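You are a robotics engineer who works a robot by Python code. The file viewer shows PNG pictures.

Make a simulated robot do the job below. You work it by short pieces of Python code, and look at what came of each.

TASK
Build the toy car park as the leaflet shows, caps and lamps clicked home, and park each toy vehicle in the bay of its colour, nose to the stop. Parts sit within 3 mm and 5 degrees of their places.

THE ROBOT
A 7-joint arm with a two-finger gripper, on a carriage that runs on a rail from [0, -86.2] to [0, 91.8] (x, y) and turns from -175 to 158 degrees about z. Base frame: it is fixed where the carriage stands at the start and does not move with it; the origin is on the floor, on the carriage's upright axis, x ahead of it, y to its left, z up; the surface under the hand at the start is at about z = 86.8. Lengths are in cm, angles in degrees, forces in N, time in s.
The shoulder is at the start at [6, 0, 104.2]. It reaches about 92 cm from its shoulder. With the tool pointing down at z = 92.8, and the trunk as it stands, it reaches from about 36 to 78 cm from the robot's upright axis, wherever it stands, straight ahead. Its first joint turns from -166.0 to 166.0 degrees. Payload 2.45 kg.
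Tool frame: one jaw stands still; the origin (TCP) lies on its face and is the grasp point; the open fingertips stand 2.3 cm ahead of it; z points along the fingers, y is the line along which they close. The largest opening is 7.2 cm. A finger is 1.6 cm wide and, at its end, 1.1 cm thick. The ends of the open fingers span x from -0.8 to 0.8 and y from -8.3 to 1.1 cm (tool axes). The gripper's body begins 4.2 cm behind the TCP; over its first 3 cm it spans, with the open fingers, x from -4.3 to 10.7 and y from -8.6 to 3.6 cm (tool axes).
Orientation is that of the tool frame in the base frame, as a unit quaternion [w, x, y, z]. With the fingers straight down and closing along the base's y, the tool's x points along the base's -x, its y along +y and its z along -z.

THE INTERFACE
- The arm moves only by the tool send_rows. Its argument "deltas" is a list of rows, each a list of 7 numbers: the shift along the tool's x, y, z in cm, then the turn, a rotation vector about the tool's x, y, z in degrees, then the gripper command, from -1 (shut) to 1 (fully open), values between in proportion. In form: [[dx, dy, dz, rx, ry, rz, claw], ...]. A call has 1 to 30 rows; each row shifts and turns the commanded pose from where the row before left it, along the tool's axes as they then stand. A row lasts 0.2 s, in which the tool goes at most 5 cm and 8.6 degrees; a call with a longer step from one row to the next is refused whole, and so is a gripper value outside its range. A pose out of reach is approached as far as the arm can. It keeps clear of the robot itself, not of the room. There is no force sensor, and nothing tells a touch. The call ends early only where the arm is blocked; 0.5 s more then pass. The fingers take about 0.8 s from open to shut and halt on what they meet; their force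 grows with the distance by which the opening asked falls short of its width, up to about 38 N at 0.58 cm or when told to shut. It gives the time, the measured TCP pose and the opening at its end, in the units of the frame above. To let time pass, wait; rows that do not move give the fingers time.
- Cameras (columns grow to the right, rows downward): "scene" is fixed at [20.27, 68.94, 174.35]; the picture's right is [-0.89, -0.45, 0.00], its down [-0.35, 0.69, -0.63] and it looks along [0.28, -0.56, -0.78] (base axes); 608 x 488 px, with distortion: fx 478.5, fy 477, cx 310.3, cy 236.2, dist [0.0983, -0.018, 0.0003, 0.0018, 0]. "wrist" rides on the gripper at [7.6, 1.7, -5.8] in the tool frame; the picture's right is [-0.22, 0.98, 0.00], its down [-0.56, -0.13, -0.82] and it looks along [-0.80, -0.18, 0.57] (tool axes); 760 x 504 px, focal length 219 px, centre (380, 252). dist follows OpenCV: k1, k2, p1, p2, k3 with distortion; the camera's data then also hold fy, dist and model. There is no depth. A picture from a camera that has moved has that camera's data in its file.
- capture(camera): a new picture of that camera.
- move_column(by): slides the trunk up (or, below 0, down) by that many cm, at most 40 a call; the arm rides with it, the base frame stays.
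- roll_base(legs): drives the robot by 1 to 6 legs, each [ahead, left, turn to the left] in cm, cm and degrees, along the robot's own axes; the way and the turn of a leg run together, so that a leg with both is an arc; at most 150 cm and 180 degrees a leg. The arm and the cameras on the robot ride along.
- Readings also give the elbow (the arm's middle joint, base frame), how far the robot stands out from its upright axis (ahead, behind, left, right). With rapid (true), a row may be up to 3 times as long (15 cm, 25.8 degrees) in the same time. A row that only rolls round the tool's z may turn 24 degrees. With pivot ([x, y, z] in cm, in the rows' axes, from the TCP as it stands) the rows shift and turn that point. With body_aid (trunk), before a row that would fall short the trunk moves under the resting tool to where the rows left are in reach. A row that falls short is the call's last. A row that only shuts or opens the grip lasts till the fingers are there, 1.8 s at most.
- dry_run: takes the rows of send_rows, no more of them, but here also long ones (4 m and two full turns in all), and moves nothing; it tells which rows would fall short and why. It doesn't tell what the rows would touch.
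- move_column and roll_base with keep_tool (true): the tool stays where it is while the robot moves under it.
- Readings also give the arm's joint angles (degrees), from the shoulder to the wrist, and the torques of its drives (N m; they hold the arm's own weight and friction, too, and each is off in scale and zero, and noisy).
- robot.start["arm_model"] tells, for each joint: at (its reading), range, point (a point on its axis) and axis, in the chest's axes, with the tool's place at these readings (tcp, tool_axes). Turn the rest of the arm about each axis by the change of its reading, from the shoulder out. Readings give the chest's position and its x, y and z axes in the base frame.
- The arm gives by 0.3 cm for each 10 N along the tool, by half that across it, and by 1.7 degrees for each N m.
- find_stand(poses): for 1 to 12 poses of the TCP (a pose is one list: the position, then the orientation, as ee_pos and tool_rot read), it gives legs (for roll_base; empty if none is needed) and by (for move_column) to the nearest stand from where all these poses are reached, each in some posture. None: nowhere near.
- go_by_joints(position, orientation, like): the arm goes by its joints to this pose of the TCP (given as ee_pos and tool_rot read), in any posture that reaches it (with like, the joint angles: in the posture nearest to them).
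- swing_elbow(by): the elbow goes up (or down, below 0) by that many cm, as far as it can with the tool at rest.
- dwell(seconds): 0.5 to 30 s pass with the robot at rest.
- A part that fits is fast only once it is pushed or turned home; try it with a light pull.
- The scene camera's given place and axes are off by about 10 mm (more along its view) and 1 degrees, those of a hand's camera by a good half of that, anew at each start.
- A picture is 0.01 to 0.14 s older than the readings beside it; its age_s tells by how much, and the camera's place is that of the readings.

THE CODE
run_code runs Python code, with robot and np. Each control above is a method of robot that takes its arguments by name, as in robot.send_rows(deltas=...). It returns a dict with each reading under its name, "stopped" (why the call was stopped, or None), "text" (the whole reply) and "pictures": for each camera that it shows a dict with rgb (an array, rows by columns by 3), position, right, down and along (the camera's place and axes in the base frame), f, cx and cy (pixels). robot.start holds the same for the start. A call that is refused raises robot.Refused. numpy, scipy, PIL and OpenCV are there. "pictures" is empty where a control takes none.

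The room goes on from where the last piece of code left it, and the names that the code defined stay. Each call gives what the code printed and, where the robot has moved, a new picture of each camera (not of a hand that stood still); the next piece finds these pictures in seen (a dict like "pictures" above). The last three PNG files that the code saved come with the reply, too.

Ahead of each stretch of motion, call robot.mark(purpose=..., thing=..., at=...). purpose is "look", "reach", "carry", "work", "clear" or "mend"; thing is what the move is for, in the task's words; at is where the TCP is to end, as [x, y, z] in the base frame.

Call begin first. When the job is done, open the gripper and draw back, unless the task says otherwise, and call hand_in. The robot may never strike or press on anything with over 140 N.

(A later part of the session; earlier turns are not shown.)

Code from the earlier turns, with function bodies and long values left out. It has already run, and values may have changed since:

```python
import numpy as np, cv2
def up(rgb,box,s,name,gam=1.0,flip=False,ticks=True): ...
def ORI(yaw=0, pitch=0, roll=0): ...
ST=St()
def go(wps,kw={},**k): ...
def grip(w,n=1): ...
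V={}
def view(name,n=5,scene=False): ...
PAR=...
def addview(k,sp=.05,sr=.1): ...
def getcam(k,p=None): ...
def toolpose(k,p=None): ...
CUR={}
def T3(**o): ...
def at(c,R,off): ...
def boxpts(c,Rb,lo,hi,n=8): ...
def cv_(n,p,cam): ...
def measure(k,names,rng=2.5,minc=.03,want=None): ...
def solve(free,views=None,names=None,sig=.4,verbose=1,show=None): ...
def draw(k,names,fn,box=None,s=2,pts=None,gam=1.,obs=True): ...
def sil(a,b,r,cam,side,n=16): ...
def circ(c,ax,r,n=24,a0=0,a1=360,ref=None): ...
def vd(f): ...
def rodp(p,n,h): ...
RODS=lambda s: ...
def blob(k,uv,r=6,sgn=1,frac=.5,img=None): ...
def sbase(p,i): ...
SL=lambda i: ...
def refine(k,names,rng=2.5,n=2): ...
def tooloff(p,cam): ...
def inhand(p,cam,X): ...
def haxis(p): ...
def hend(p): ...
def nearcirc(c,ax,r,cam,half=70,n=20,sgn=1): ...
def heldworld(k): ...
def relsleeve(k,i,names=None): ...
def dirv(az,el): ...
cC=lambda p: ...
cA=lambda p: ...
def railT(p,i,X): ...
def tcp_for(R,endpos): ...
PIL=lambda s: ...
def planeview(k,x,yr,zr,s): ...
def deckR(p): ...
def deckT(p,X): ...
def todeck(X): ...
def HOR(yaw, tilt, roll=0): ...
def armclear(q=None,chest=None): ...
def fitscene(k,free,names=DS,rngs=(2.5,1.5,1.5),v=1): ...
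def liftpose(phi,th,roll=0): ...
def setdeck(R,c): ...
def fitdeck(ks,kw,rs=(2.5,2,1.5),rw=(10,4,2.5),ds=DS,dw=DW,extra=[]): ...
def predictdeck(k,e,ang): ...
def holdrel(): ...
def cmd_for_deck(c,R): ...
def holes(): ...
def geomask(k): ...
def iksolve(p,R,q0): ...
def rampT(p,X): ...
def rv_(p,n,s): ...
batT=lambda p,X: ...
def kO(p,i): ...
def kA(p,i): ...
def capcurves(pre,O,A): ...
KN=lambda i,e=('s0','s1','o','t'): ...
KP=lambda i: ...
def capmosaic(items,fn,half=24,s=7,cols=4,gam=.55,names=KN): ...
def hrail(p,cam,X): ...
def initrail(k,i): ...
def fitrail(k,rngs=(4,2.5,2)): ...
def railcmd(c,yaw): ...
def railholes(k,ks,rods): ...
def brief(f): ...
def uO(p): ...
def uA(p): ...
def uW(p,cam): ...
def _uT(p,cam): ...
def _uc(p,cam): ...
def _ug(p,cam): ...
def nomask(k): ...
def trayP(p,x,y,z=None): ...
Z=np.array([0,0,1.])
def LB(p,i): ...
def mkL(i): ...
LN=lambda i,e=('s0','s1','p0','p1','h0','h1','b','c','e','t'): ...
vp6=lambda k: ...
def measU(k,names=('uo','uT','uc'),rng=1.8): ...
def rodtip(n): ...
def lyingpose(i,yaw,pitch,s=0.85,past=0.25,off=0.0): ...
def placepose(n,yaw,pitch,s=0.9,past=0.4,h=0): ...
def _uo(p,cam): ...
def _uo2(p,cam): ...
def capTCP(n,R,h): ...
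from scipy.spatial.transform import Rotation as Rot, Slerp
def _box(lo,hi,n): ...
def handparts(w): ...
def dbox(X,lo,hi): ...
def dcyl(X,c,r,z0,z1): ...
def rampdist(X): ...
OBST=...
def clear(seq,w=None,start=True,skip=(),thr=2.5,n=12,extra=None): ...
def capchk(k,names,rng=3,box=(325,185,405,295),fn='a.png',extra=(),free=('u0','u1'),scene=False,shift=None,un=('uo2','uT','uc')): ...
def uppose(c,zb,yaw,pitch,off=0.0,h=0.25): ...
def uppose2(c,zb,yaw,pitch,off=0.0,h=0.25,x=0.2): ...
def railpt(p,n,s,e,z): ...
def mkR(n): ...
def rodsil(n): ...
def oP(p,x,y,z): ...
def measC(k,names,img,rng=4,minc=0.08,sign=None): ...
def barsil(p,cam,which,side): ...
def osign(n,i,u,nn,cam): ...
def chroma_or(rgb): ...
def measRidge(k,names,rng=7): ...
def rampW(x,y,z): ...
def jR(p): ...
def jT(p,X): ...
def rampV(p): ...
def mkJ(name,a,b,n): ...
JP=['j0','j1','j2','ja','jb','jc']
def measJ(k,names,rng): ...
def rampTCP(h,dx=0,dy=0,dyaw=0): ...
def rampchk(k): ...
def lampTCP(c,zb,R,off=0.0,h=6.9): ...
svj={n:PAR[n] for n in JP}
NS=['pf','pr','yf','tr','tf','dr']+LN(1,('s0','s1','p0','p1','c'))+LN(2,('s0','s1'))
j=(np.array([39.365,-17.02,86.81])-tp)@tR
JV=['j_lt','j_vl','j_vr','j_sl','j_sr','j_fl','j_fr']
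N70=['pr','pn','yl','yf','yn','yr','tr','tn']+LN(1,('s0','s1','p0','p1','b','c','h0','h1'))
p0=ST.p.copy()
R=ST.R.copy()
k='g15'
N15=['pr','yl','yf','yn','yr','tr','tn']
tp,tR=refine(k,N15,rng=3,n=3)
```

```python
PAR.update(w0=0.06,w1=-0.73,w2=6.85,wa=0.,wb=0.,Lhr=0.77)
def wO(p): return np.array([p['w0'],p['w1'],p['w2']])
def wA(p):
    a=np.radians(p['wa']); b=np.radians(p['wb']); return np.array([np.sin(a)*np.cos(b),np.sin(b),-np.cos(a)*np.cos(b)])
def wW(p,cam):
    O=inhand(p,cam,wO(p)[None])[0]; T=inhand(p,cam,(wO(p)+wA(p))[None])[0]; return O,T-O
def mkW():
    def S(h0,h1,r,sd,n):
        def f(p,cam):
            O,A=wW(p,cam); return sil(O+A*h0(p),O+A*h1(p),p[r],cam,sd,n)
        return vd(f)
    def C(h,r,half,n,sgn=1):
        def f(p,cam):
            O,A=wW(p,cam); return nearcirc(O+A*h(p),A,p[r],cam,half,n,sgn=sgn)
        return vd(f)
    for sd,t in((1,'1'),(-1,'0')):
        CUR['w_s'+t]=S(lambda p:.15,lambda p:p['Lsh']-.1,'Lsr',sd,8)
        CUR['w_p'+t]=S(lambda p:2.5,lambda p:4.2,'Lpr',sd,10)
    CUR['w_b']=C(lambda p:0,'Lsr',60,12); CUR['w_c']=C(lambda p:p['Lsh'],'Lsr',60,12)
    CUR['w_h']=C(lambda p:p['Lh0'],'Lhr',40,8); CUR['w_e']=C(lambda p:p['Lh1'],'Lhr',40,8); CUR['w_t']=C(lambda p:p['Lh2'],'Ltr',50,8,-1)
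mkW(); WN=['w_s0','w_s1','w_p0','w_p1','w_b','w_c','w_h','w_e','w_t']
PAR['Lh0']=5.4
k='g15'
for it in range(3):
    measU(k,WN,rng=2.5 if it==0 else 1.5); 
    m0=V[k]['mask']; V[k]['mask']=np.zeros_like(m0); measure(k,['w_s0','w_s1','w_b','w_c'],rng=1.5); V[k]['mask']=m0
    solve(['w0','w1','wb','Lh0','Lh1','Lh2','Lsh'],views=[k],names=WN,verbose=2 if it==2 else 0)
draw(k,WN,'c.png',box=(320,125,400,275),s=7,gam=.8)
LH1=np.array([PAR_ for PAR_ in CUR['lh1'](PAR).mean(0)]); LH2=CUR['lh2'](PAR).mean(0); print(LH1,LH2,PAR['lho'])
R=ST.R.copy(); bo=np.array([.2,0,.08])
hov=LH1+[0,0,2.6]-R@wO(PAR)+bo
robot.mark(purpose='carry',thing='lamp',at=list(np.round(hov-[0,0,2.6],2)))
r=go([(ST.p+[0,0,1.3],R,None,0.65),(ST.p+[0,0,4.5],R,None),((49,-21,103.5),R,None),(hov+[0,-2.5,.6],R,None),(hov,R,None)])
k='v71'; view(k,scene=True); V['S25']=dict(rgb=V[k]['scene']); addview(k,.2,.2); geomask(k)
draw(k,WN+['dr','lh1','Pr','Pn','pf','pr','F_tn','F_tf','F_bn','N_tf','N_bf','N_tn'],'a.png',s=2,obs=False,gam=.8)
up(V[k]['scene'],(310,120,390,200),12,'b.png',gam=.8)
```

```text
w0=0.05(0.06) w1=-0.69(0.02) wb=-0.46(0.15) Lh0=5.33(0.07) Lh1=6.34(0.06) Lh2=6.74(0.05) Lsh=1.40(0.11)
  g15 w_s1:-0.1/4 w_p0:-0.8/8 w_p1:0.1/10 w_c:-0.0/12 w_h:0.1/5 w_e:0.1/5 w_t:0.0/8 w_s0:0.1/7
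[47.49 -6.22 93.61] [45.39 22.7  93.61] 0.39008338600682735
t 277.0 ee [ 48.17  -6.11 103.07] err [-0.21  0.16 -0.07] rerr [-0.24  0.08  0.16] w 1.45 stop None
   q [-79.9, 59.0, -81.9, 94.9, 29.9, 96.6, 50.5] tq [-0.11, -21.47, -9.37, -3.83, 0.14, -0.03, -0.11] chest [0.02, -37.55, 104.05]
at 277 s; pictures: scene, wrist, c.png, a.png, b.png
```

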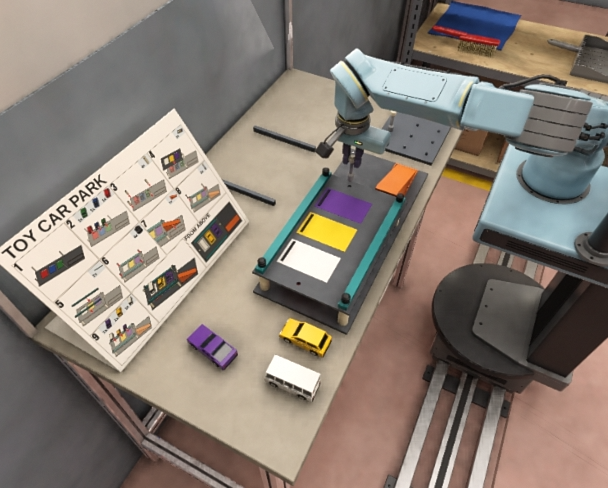

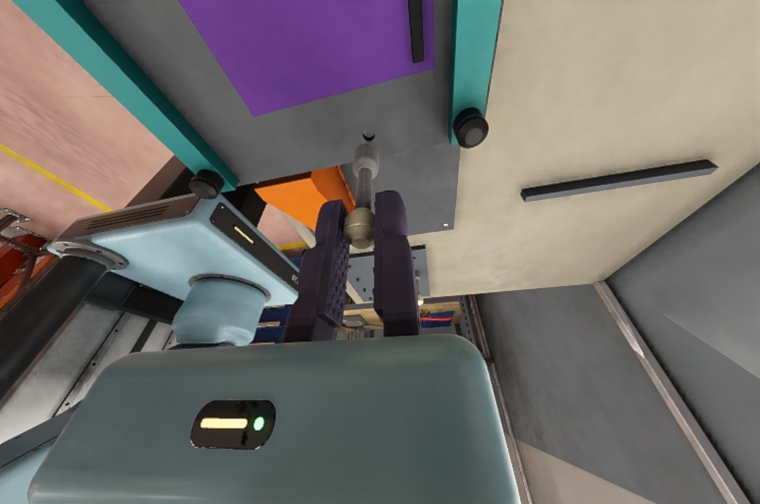

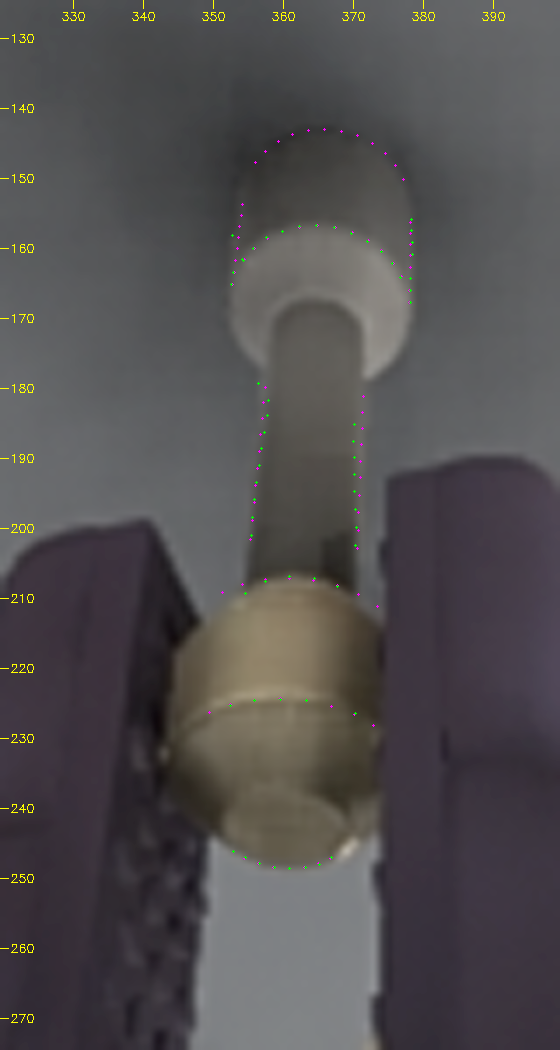

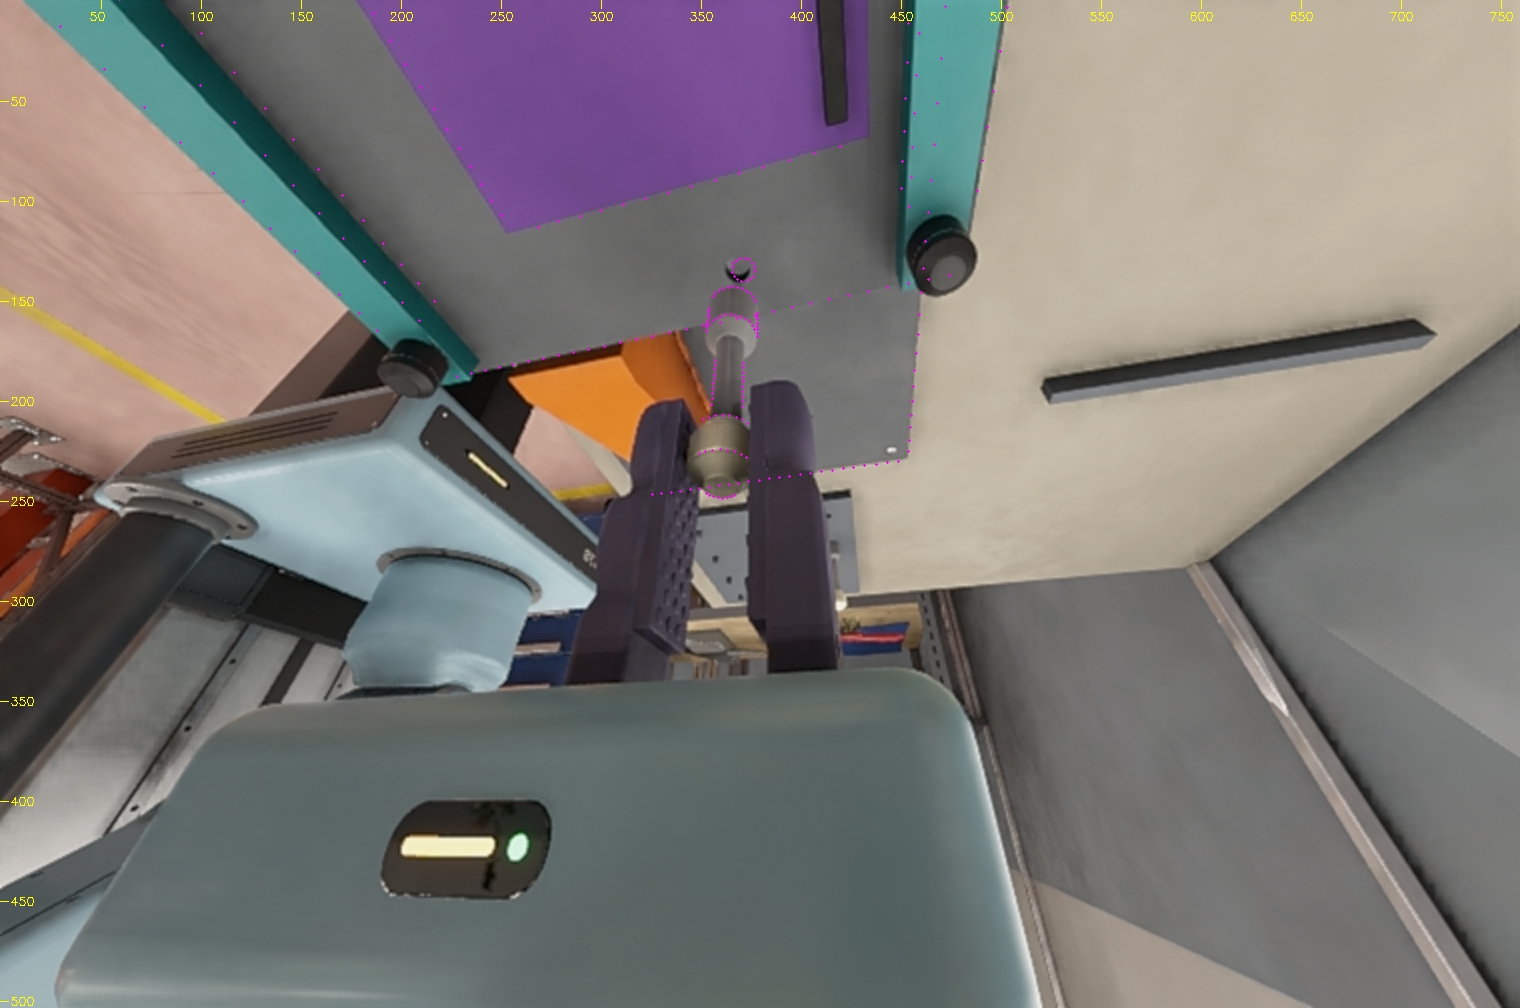

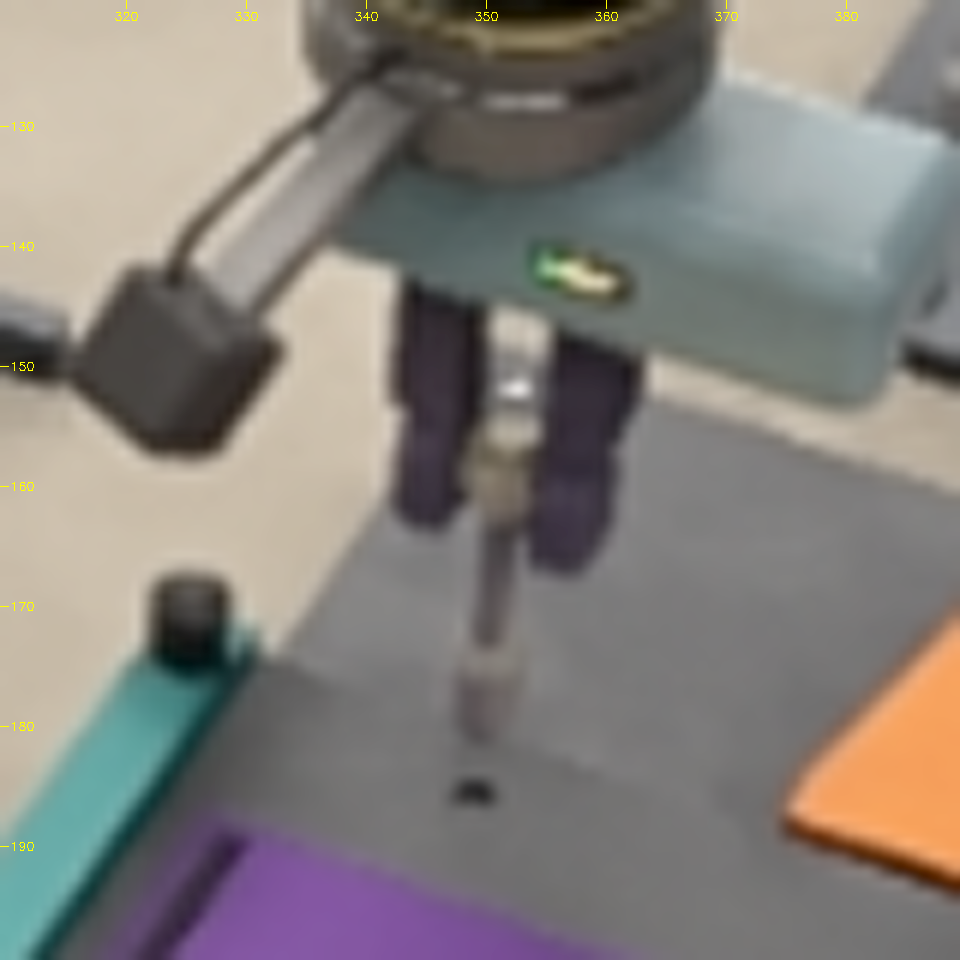

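```python
k='v71'
N71=['Pr','Pn','Pf','pf','pr','F_tn','F_tf','F_bn','N_tf','N_bf','N_tn','batl','batr','tr','tf']
refine(k,['Pr','Pn','pf','pr','F_tf','N_tn','tr','tf'],rng=4,n=3)
tp,tR=refine(k,N71,rng=2,n=2); solve(vp6(k),views=[k],verbose=2); print(V[k]['ee'])
def fitW(k,free=('w0','w1','wa','wb'),names=None):
    names=names or WN
    for it in range(3):
        measU(k,[n for n in names if n not in('w_s0','w_s1','w_b','w_c')],rng=2.0 if it==0 else 1.5)
        m0=V[k]['mask']; V[k]['mask']=np.zeros_like(m0); measure(k,[n for n in names if n in('w_s0','w_s1','w_b','w_c')],rng=1.5,minc=0.015); V[k]['mask']=m0
        solve(list(free),views=[k],names=names,verbose=2 if it==2 else 0)
    O,A=wW(PAR,getcam(k)); print('lamp base',O,'axis',A); return O,A
O,A=fitW(k); print('hole',LH1)
draw(k,WN+['lh1'],'a.png',box=(335,118,400,260),s=8,gam=.8)
up(V[k]['rgb'],(345,120,390,175),20,'b.png',gam=.8)
```

```text
v71_0=0.08(0.01) v71_1=-0.06(0.01) v71_2=-0.16(0.01) v71_3=-0.17(0.05) v71_4=0.05(0.05) v71_5=-0.10(0.05)
v71 TCP [ 48.03  -6.18 102.89] -cmd [-0.35  0.09 -0.25] rot [-0.29  0.17  0.21]
v71_0=0.16(0.01) v71_1=-0.07(0.01) v71_2=-0.08(0.01) v71_3=-0.11(0.04) v71_4=0.04(0.03) v71_5=-0.33(0.03)
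v71 TCP [ 48.08  -6.18 102.96] -cmd [-0.29  0.09 -0.18] rot [-0.22  0.17 -0.02]
v71_0=0.16(0.01) v71_1=-0.07(0.01) v71_2=-0.08(0.01) v71_3=-0.11(0.04) v71_4=0.04(0.03) v71_5=-0.33(0.03)
  v71 Pr:-0.1/14 Pn:0.1/11 pf:-0.2/11 pr:0.3/7 N_tn:-0.1/12 tr:-0.3/23 tf:-0.0/23 F_tn:-0.1/6 N_tf:-0.1/11 N_bf:0.4/11 batl:0.1/30 batr:0.1/30 Pf:0.2/5 F_bn:-0.1/5
[ 48.17  -6.11 103.07]
w0=0.01(0.01) w1=-0.67(0.01) wa=0.24(0.11) wb=-0.48(0.15)
  v71 w_p0:-0.9/8 w_p1:0.6/8 w_h:0.1/6 w_e:0.1/4 w_t:0.1/8 w_s0:0.2/8 w_s1:0.0/7 w_b:-0.4/9 w_c:0.1/11
lamp base [47.39 -6.2  96.11] axis [-0.01  0.01  1.  ]
hole [47.49 -6.22 93.61]
at 277 s; pictures: a.png, b.png
```

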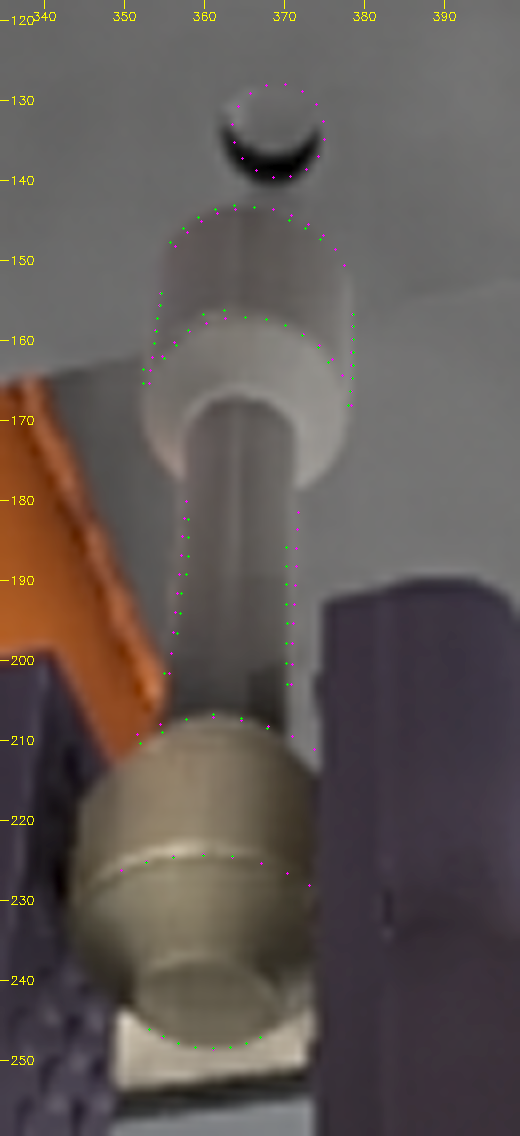

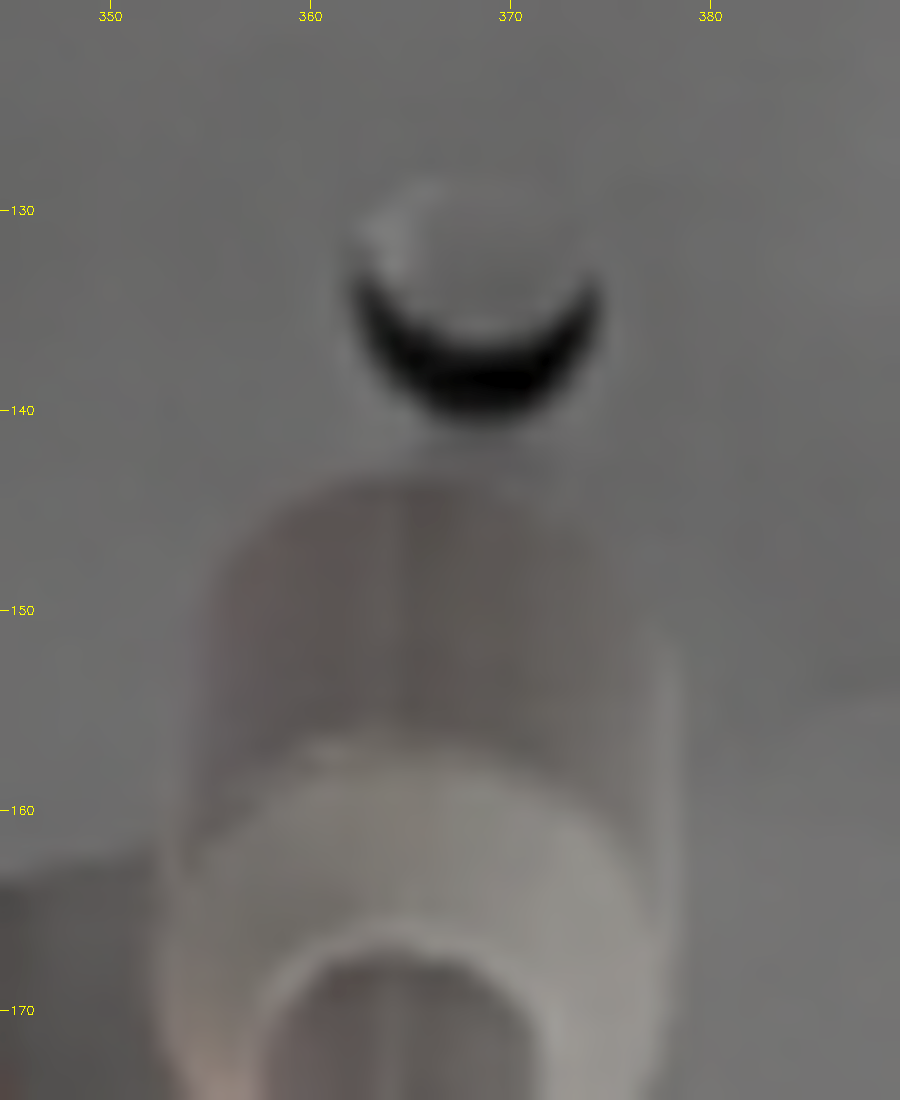

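```python
c=getcam('v71'); H=c.onz(np.array([[368.35,134.6]]),93.61)[0]; print(H,LH1)
d=H-O; d[2]=0; print('corr',d)
p0=ST.p.copy(); R=ST.R.copy()
r=go([(p0+d-[0,0,1.4],R,None,0.7),(p0+d-[0,0,2.2],R,None,0.27)])
def lampchk(k,names,names0=None,box=(335,118,400,260),free=('w0','w1','wa','wb'),extra=(),shift=None):
    view(k,scene=True); addview(k,.2,.2); geomask(k)
    if shift is not None:
        for i in range(3): PAR['%s_%d'%(k,i)]=shift[i]
    if names0: refine(k,names0,rng=4,n=3)
    tp,tR=refine(k,names,rng=2,n=2); solve(vp6(k),views=[k],verbose=2); print(V[k]['ee'])
    O,A=fitW(k,free)
    draw(k,WN+list(extra),'a.png',box=box,s=8,gam=.8)
    return O,A
N71a=['Pr','Pn','pf','pr','N_tn','tr','tf','batl','batr']
O,A=lampchk('v72',N71,N71a,extra=['lh1'])
```

```text
[47.41 -6.25 93.61] [47.49 -6.22 93.61]
corr [ 0.02 -0.05  0.  ]
t 278.6 ee [ 48.2   -6.14 100.79] err [-0.2   0.18 -0.15] rerr [-0.08  0.08  0.16] w 1.45 stop None
   q [-79.6, 60.8, -80.8, 96.5, 32.9, 94.5, 50.0] tq [0.0, -21.44, -9.1, -3.69, 0.08, -0.03, -0.06] chest [0.04, -37.54, 104.05]
v72_0=0.10(0.02) v72_1=-0.08(0.01) v72_2=-0.10(0.02) v72_3=-0.07(0.04) v72_4=0.02(0.03) v72_5=-0.28(0.03)
v72 TCP [ 48.16  -6.3  100.79] -cmd [-0.24  0.02 -0.15] rot [-0.23  0.2  -0.  ]
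v72_0=0.09(0.01) v72_1=-0.08(0.01) v72_2=-0.11(0.01) v72_3=-0.07(0.04) v72_4=0.01(0.03) v72_5=-0.27(0.03)
v72 TCP [ 48.15  -6.31 100.78] -cmd [-0.25  0.01 -0.16] rot [-0.24  0.19  0.01]
v72_0=0.09(0.01) v72_1=-0.08(0.01) v72_2=-0.11(0.01) v72_3=-0.07(0.04) v72_4=0.01(0.03) v72_5=-0.27(0.03)
  v72 Pr:-0.1/14 Pn:0.1/11 pf:-0.2/13 pr:0.2/9 N_tn:-0.1/10 tr:-0.3/23 tf:0.0/21 batl:0.1/30 batr:0.2/30 Pf:0.2/5 F_tn:-0.0/6 F_tf:-1.0/6 F_bn:0.2/6 N_tf:-0.1/11 N_bf:0.2/11
[ 48.2   -6.14 100.79]
w0=0.03(0.01) w1=-0.68(0.01) wa=0.16(0.11) wb=-0.60(0.14)
  v72 w_p0:-0.5/10 w_p1:0.9/10 w_h:0.1/6 w_e:0.0/4 w_t:-0.0/8 w_s0:0.1/7 w_s1:0.6/7 w_b:0.0/8 w_c:-0.0/12
lamp base [47.45 -6.31 93.93] axis [-0.01  0.01  1.  ]
at 279 s; pictures: scene, wrist, a.png
```

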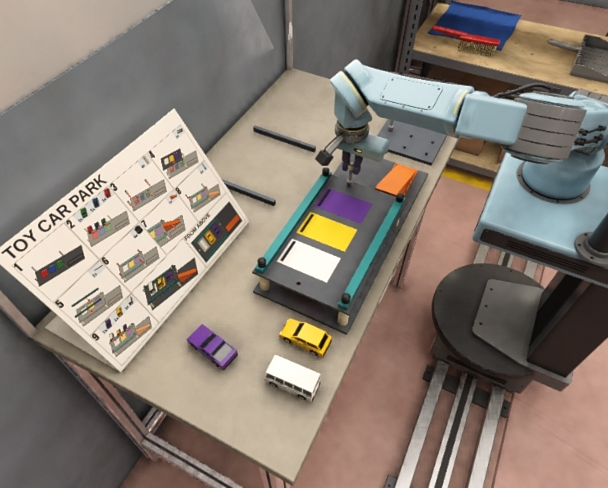

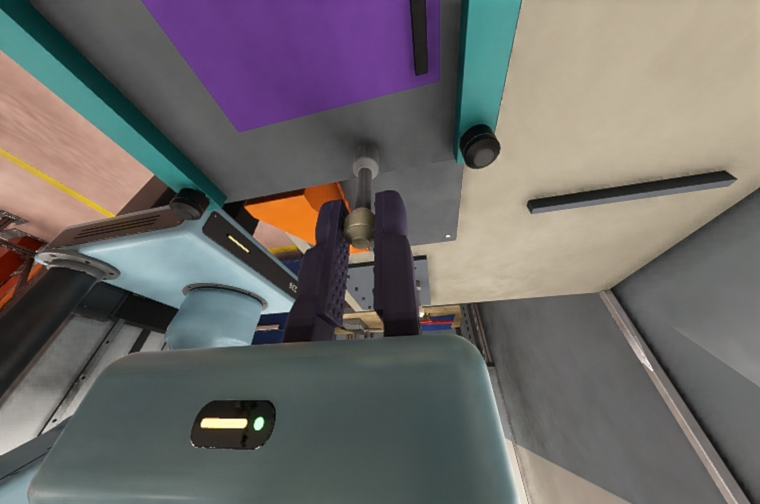

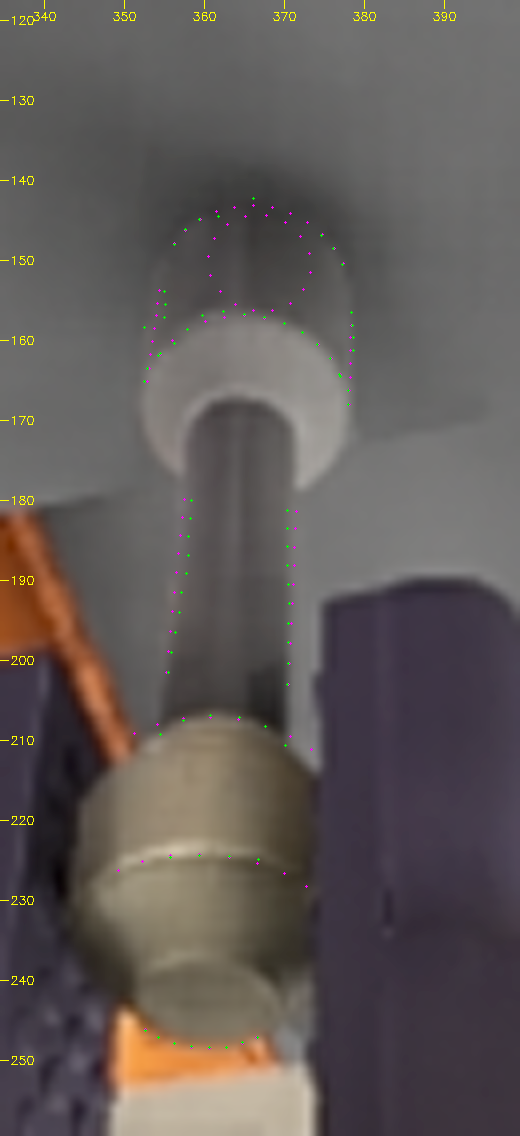

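```python
p1=ST.p.copy()
robot.mark(purpose='work',thing='lamp',at=list(np.round(p1-[0,0,.33],2)))
r=go([(p1+[-0.01,0.05,-0.5],R,None,0.17)])
O,A=lampchk('v73',N71,N71a,extra=[],free=('w0','w1','wa','wb'))
```

```text
t 279.7 ee [ 48.11  -6.14 100.4 ] err [-0.28  0.13 -0.04] rerr [-0.08  0.08  0.16] w 1.45 stop None
   q [-79.6, 61.1, -80.6, 96.7, 33.3, 94.1, 49.9] tq [0.41, -20.54, -7.99, -3.74, -0.05, 0.03, -0.11] chest [0.02, -37.55, 104.06]
v73_0=0.01(0.02) v73_1=0.11(0.01) v73_2=0.04(0.02) v73_3=-0.16(0.04) v73_4=-0.06(0.03) v73_5=-0.32(0.03)
v73 TCP [ 48.15  -6.3  100.42] -cmd [-0.24 -0.03 -0.02] rot [-0.21  0.23 -0.01]
v73_0=-0.01(0.01) v73_1=0.11(0.01) v73_2=0.02(0.01) v73_3=-0.20(0.04) v73_4=-0.06(0.03) v73_5=-0.30(0.03)
v73 TCP [ 48.13  -6.3  100.4 ] -cmd [-0.26 -0.03 -0.04] rot [-0.24  0.23  0.01]
v73_0=-0.01(0.01) v73_1=0.11(0.01) v73_2=0.02(0.01) v73_3=-0.20(0.04) v73_4=-0.06(0.03) v73_5=-0.30(0.03)
  v73 Pr:-0.2/14 Pn:0.1/11 pf:0.0/11 pr:0.2/9 N_tn:-0.1/10 tr:-0.4/22 tf:0.0/21 batl:0.1/30 batr:0.1/30 Pf:0.3/5 F_tn:-0.1/6 F_tf:-0.5/6 F_bn:0.2/6 N_tf:-0.1/11 N_bf:0.3/11
[ 48.11  -6.14 100.4 ]
w0=0.07(0.01) w1=-0.70(0.01) wa=-0.25(0.10) wb=-0.20(0.14)
  v73 w_p0:-0.2/10 w_p1:0.5/7 w_h:0.1/5 w_e:-0.0/5 w_t:-0.1/7 w_s0:0.6/7 w_s1:-0.3/8 w_b:0.0/11 w_c:0.2/12
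lamp base [47.4  -6.26 93.55] axis [ 0. -0.  1.]
at 280 s; pictures: scene, wrist, a.png
```

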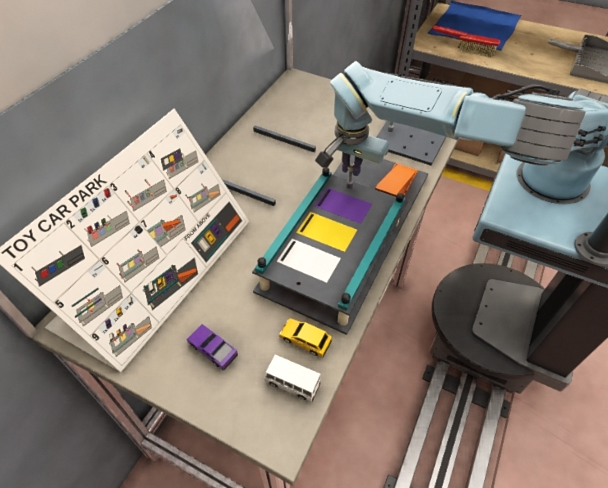

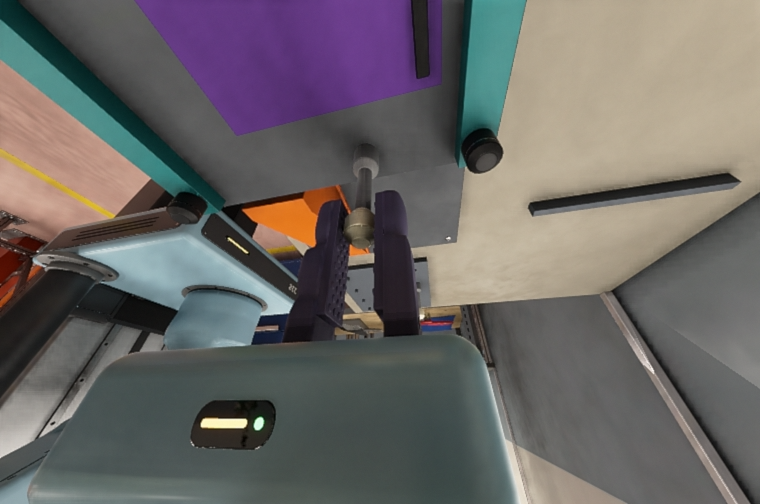

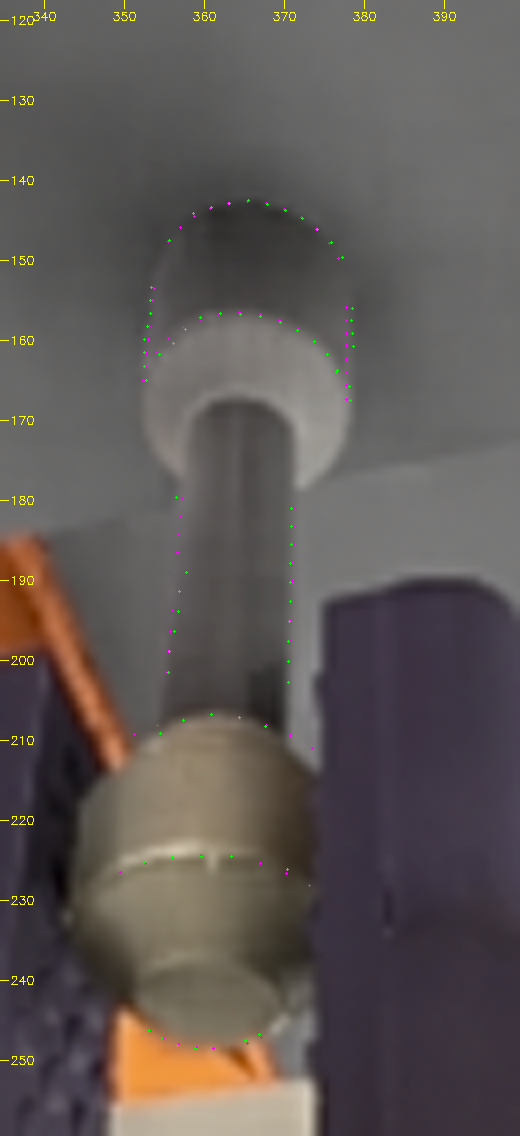

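```python
p2=ST.p.copy(); seatz=p2[2]+0.12
r=go([(p2+[0,0,-0.45],R,None,0.15)])
O,A=lampchk('v74',N71,N71a)
r=go([(np.array([p2[0],p2[1],seatz+0.22]),R,None,0.3)])
O,A=lampchk('v75',N71,N71a)
```

```text
t 280.8 ee [ 48.1   -6.15 100.4 ] err [-0.29  0.12  0.41] rerr [-0.    0.16  0.16] w 1.45 stop None
   q [-79.5, 61.1, -80.5, 96.7, 33.4, 94.1, 49.9] tq [0.7, -16.84, -5.42, -1.97, -0.23, -0.05, -0.03] chest [-0.01, -37.57, 104.06]
v74_0=0.02(0.02) v74_1=0.12(0.01) v74_2=0.05(0.02) v74_3=-0.17(0.05) v74_4=-0.05(0.03) v74_5=-0.33(0.03)
v74 TCP [ 48.14  -6.31 100.42] -cmd [-0.24 -0.04  0.43] rot [-0.13  0.21 -0.02]
v74_0=-0.00(0.01) v74_1=0.12(0.01) v74_2=0.02(0.01) v74_3=-0.20(0.04) v74_4=-0.05(0.03) v74_5=-0.31(0.03)
v74 TCP [ 48.13  -6.31 100.4 ] -cmd [-0.26 -0.04  0.41] rot [-0.16  0.21  0.  ]
v74_0=-0.00(0.01) v74_1=0.12(0.01) v74_2=0.02(0.01) v74_3=-0.20(0.04) v74_4=-0.05(0.03) v74_5=-0.31(0.03)
  v74 Pr:-0.2/14 Pn:0.1/11 pf:0.0/11 pr:0.3/9 N_tn:-0.1/10 tr:-0.4/23 tf:-0.0/21 batl:0.1/30 batr:0.1/30 Pf:0.2/5 F_tn:-0.0/6 F_tf:-0.5/6 F_bn:0.2/6 N_tf:-0.1/11 N_bf:0.2/11
[ 48.1   -6.15 100.4 ]
w0=0.06(0.01) w1=-0.68(0.01) wa=-0.18(0.10) wb=-0.44(0.14)
  v74 w_p0:-0.4/10 w_p1:0.6/10 w_h:0.1/5 w_e:0.0/5 w_t:0.0/7 w_s0:0.4/6 w_s1:-0.6/6 w_b:-0.1/11 w_c:0.2/12
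lamp base [47.42 -6.27 93.55] axis [-0. -0.  1.]
t 282.0 ee [ 48.1   -6.11 100.45] err [-0.29  0.16 -0.33] rerr [-0.24  0.08  0.16] w 1.45 stop None
   q [-79.6, 60.9, -80.6, 96.7, 33.1, 94.0, 50.1] tq [-0.23, -24.27, -10.73, -4.68, 0.0, 0.11, -0.05] chest [0.05, -37.53, 104.03]
v75_0=0.12(0.02) v75_1=0.05(0.01) v75_2=-0.06(0.02) v75_3=-0.16(0.05) v75_4=0.01(0.04) v75_5=-0.24(0.03)
v75 TCP [ 48.14  -6.27 100.46] -cmd [-0.24 -0.   -0.32] rot [-0.35  0.17 -0.05]
v75_0=0.08(0.01) v75_1=0.05(0.01) v75_2=-0.08(0.01) v75_3=-0.19(0.04) v75_4=-0.02(0.03) v75_5=-0.21(0.03)
v75 TCP [ 48.12  -6.28 100.43] -cmd [-0.27 -0.01 -0.35] rot [-0.38  0.14 -0.02]
v75_0=0.08(0.01) v75_1=0.05(0.01) v75_2=-0.08(0.01) v75_3=-0.19(0.04) v75_4=-0.02(0.03) v75_5=-0.21(0.03)
  v75 Pr:-0.2/14 Pn:0.1/11 pf:0.1/13 pr:0.4/9 N_tn:-0.1/10 tr:-0.4/23 tf:-0.0/21 batl:0.1/30 batr:0.1/30 Pf:0.8/5 F_tn:-0.0/6 F_tf:-0.6/6 F_bn:0.2/6 N_tf:0.0/11 N_bf:0.2/11
[ 48.1   -6.11 100.45]
w0=0.05(0.01) w1=-0.68(0.01) wa=-0.02(0.11) wb=-0.60(0.15)
  v75 w_p0:-0.7/10 w_p1:0.5/10 w_h:0.1/6 w_e:-0.0/4 w_t:0.0/8 w_s0:0.4/5 w_s1:0.1/4 w_b:-0.1/11 w_c:0.1/12
lamp base [47.42 -6.28 93.58] axis [-0.01  0.01  1.  ]
at 282 s; pictures: scene, wrist, a.png
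```

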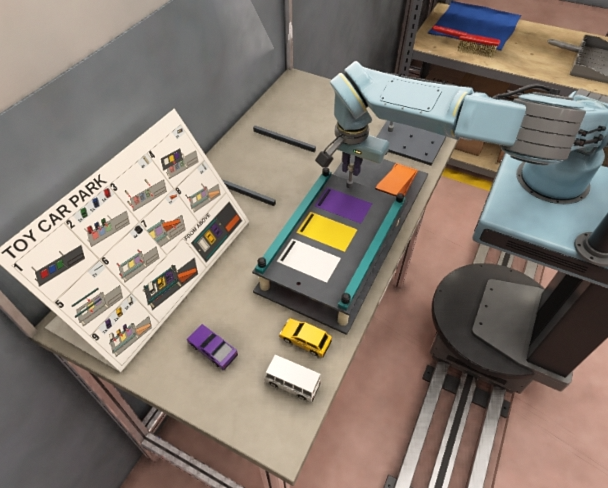

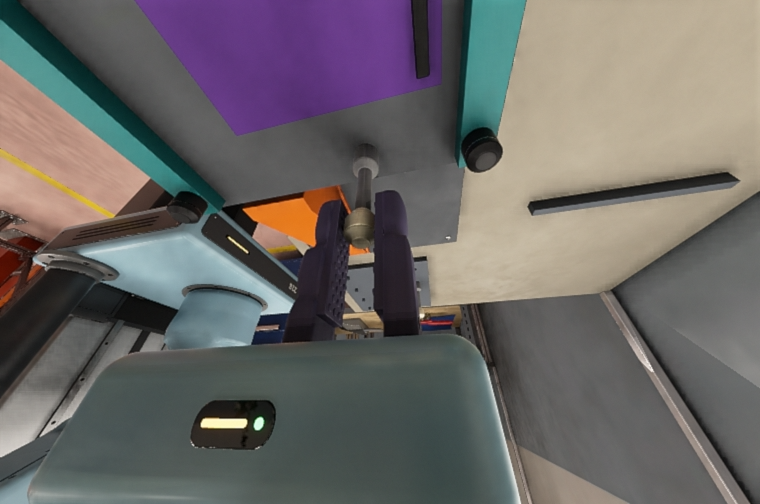

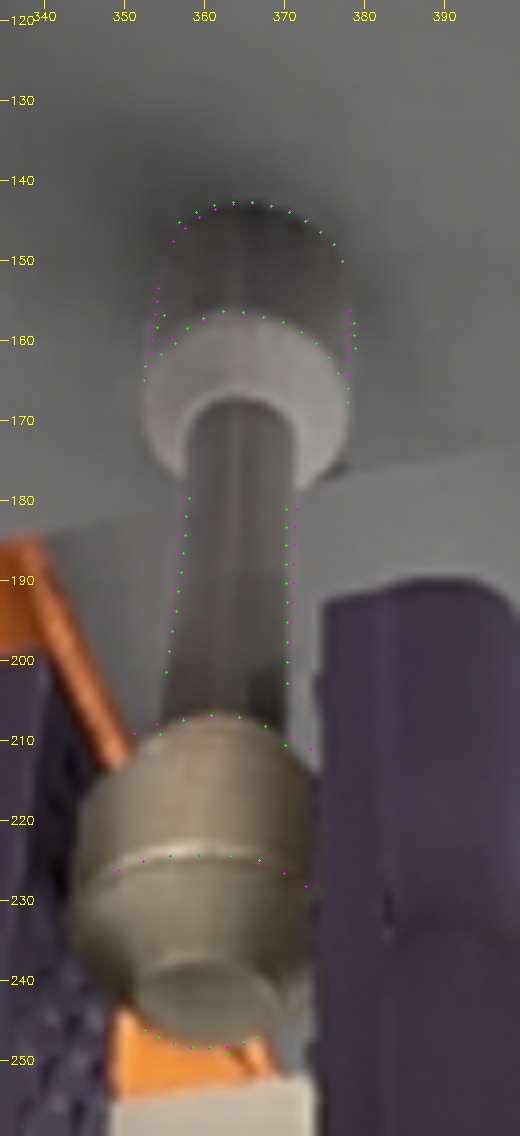

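```python
OBST['L1']=lambda X:dcyl(X,(47.42,-6.26),.8,93.6,100.4)
R=ST.R.copy(); pp=ST.p.copy(); pp[2]=seatz
RL=ORI(0); bo=np.array([.15,0,.1])
gl=lampTCP(LB(PAR,2),PAR['y_z'],RL,off=.45); pre=gl+bo+[0,0,3.3]
a=pp+R[:,1]*0.3+[0,0,0.3]; b=a+[0,0,3.3]
seq=[((48.6,-14,104.3),ORI(-72),2.6),((48.6,-29,101),ORI(-18),2.6),(pre+[0,1.2,1.0],RL,2.6),(pre,RL,2.6)]
clear([(a,R),(b,R)]+seq,w=2.6,start=False)
robot.mark(purpose='clear',thing='lamp',at=list(np.round(b,2)))
r=go([(pp,R,None,0.3)])
r=grip(2.5)
r=go([(a,R,2.5,0.5),(b,R,2.5)])
robot.mark(purpose='reach',thing='lamp',at=list(np.round(gl,2)))
r=go(seq)
k='v76'; view(k,scene=True); V['S26']=dict(rgb=V[k]['scene']); addview(k,.2,.2); geomask(k)
N76=['pr','pf','yl','yf','yr','tr','tf','batl','batr']+LN(2,('s0','s1','p0','p1','b','c','h0','h1'))
refine(k,['pr','pf','yl','yf','yr','tr','tf'],rng=4,n=3)
tp,tR=refine(k,N76,rng=2,n=2); solve(vp6(k),views=[k],verbose=2); print(V[k]['ee'])
print('lamp head in tool',(LB(PAR,2)+[0,0,5.9]-tp)@tR)
draw(k,N76,'a.png',s=2,gam=.8)
draw(k,LN(2),'b.png',box=(320,105,400,215),s=9,gam=.8)
up(V[k]['scene'],(310,90,450,230),7,'c.png',gam=.8)
```

```text
fing-L1 0.69@0.0; fing-L2 1.35@5.0
t 282.9 ee [ 48.12  -6.11 100.4 ] err [-0.27  0.16 -0.16] rerr [-0.08  0.08  0.16] w 1.45 stop None
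   q [-79.6, 60.9, -80.5, 96.7, 33.3, 93.9, 50.1] tq [0.34, -21.45, -9.49, -4.59, 0.15, -0.03, -0.01] chest [0.04, -37.54, 104.05]
t 283.5 ee [ 48.22  -6.25 100.45] err [-0.17  0.02 -0.11] rerr [-0.08  0.08  0.16] w 2.51 stop None
   q [-79.6, 61.0, -80.5, 96.7, 33.3, 93.9, 50.1] tq [-0.35, -21.25, -9.1, -4.18, -0.01, 0.14, -0.04] chest [0.04, -37.54, 104.05]
t 284.8 ee [ 48.45  -6.24 104.07] err [-0.24  0.03 -0.09] rerr [-0.08  0.08  0.16] w 2.51 stop None
   q [-79.4, 58.3, -82.2, 93.7, 28.5, 97.8, 50.5] tq [-0.03, -20.6, -8.79, -4.06, 0.13, -0.02, -0.08] chest [0.04, -37.55, 104.1]
t 288.2 ee [ 48.34 -36.34  97.12] err [-0.33  0.08 -0.18] rerr [ 0.11  0.23 -0.23] w 2.51 stop None
   q [-41.1, 35.2, -53.2, 119.6, 26.6, 53.0, -51.2] tq [-0.36, -16.18, -5.05, -5.47, 0.01, -0.26, -0.02] chest [0.03, -37.49, 104.24]
v76_0=0.16(0.02) v76_1=-0.12(0.02) v76_2=0.07(0.01) v76_3=-0.01(0.05) v76_4=0.09(0.04) v76_5=0.08(0.04)
v76 TCP [ 48.46 -36.43  97.19] -cmd [-0.21 -0.02 -0.11] rot [ 0.11  0.3  -0.11]
v76_0=0.15(0.01) v76_1=-0.13(0.01) v76_2=0.07(0.01) v76_3=0.01(0.03) v76_4=0.06(0.03) v76_5=0.14(0.03)
v76 TCP [ 48.46 -36.44  97.2 ] -cmd [-0.21 -0.02 -0.1 ] rot [ 0.13  0.27 -0.05]
v76_0=0.15(0.01) v76_1=-0.13(0.01) v76_2=0.07(0.01) v76_3=0.01(0.03) v76_4=0.06(0.03) v76_5=0.14(0.03)
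  v76 pr:0.1/12 pf:0.0/13 yl:0.0/12 yf:-0.1/28 yr:-0.0/21 tr:0.1/17 tf:-0.2/30 batl:-0.1/30 batr:-0.0/29 L2s0:-0.3/6 L2s1:0.4/5 L2p0:-0.5/12 L2p1:0.4/10 L2b:-0.2/10 L2c:0.0/10 L2h0:-0.8/3 L2h1:0.5/3
[ 48.34 -36.34  97.12]
lamp head in tool [-0.08 -1.24  4.29]
at 288 s; pictures: scene, wrist, a.png, b.png, c.png
```

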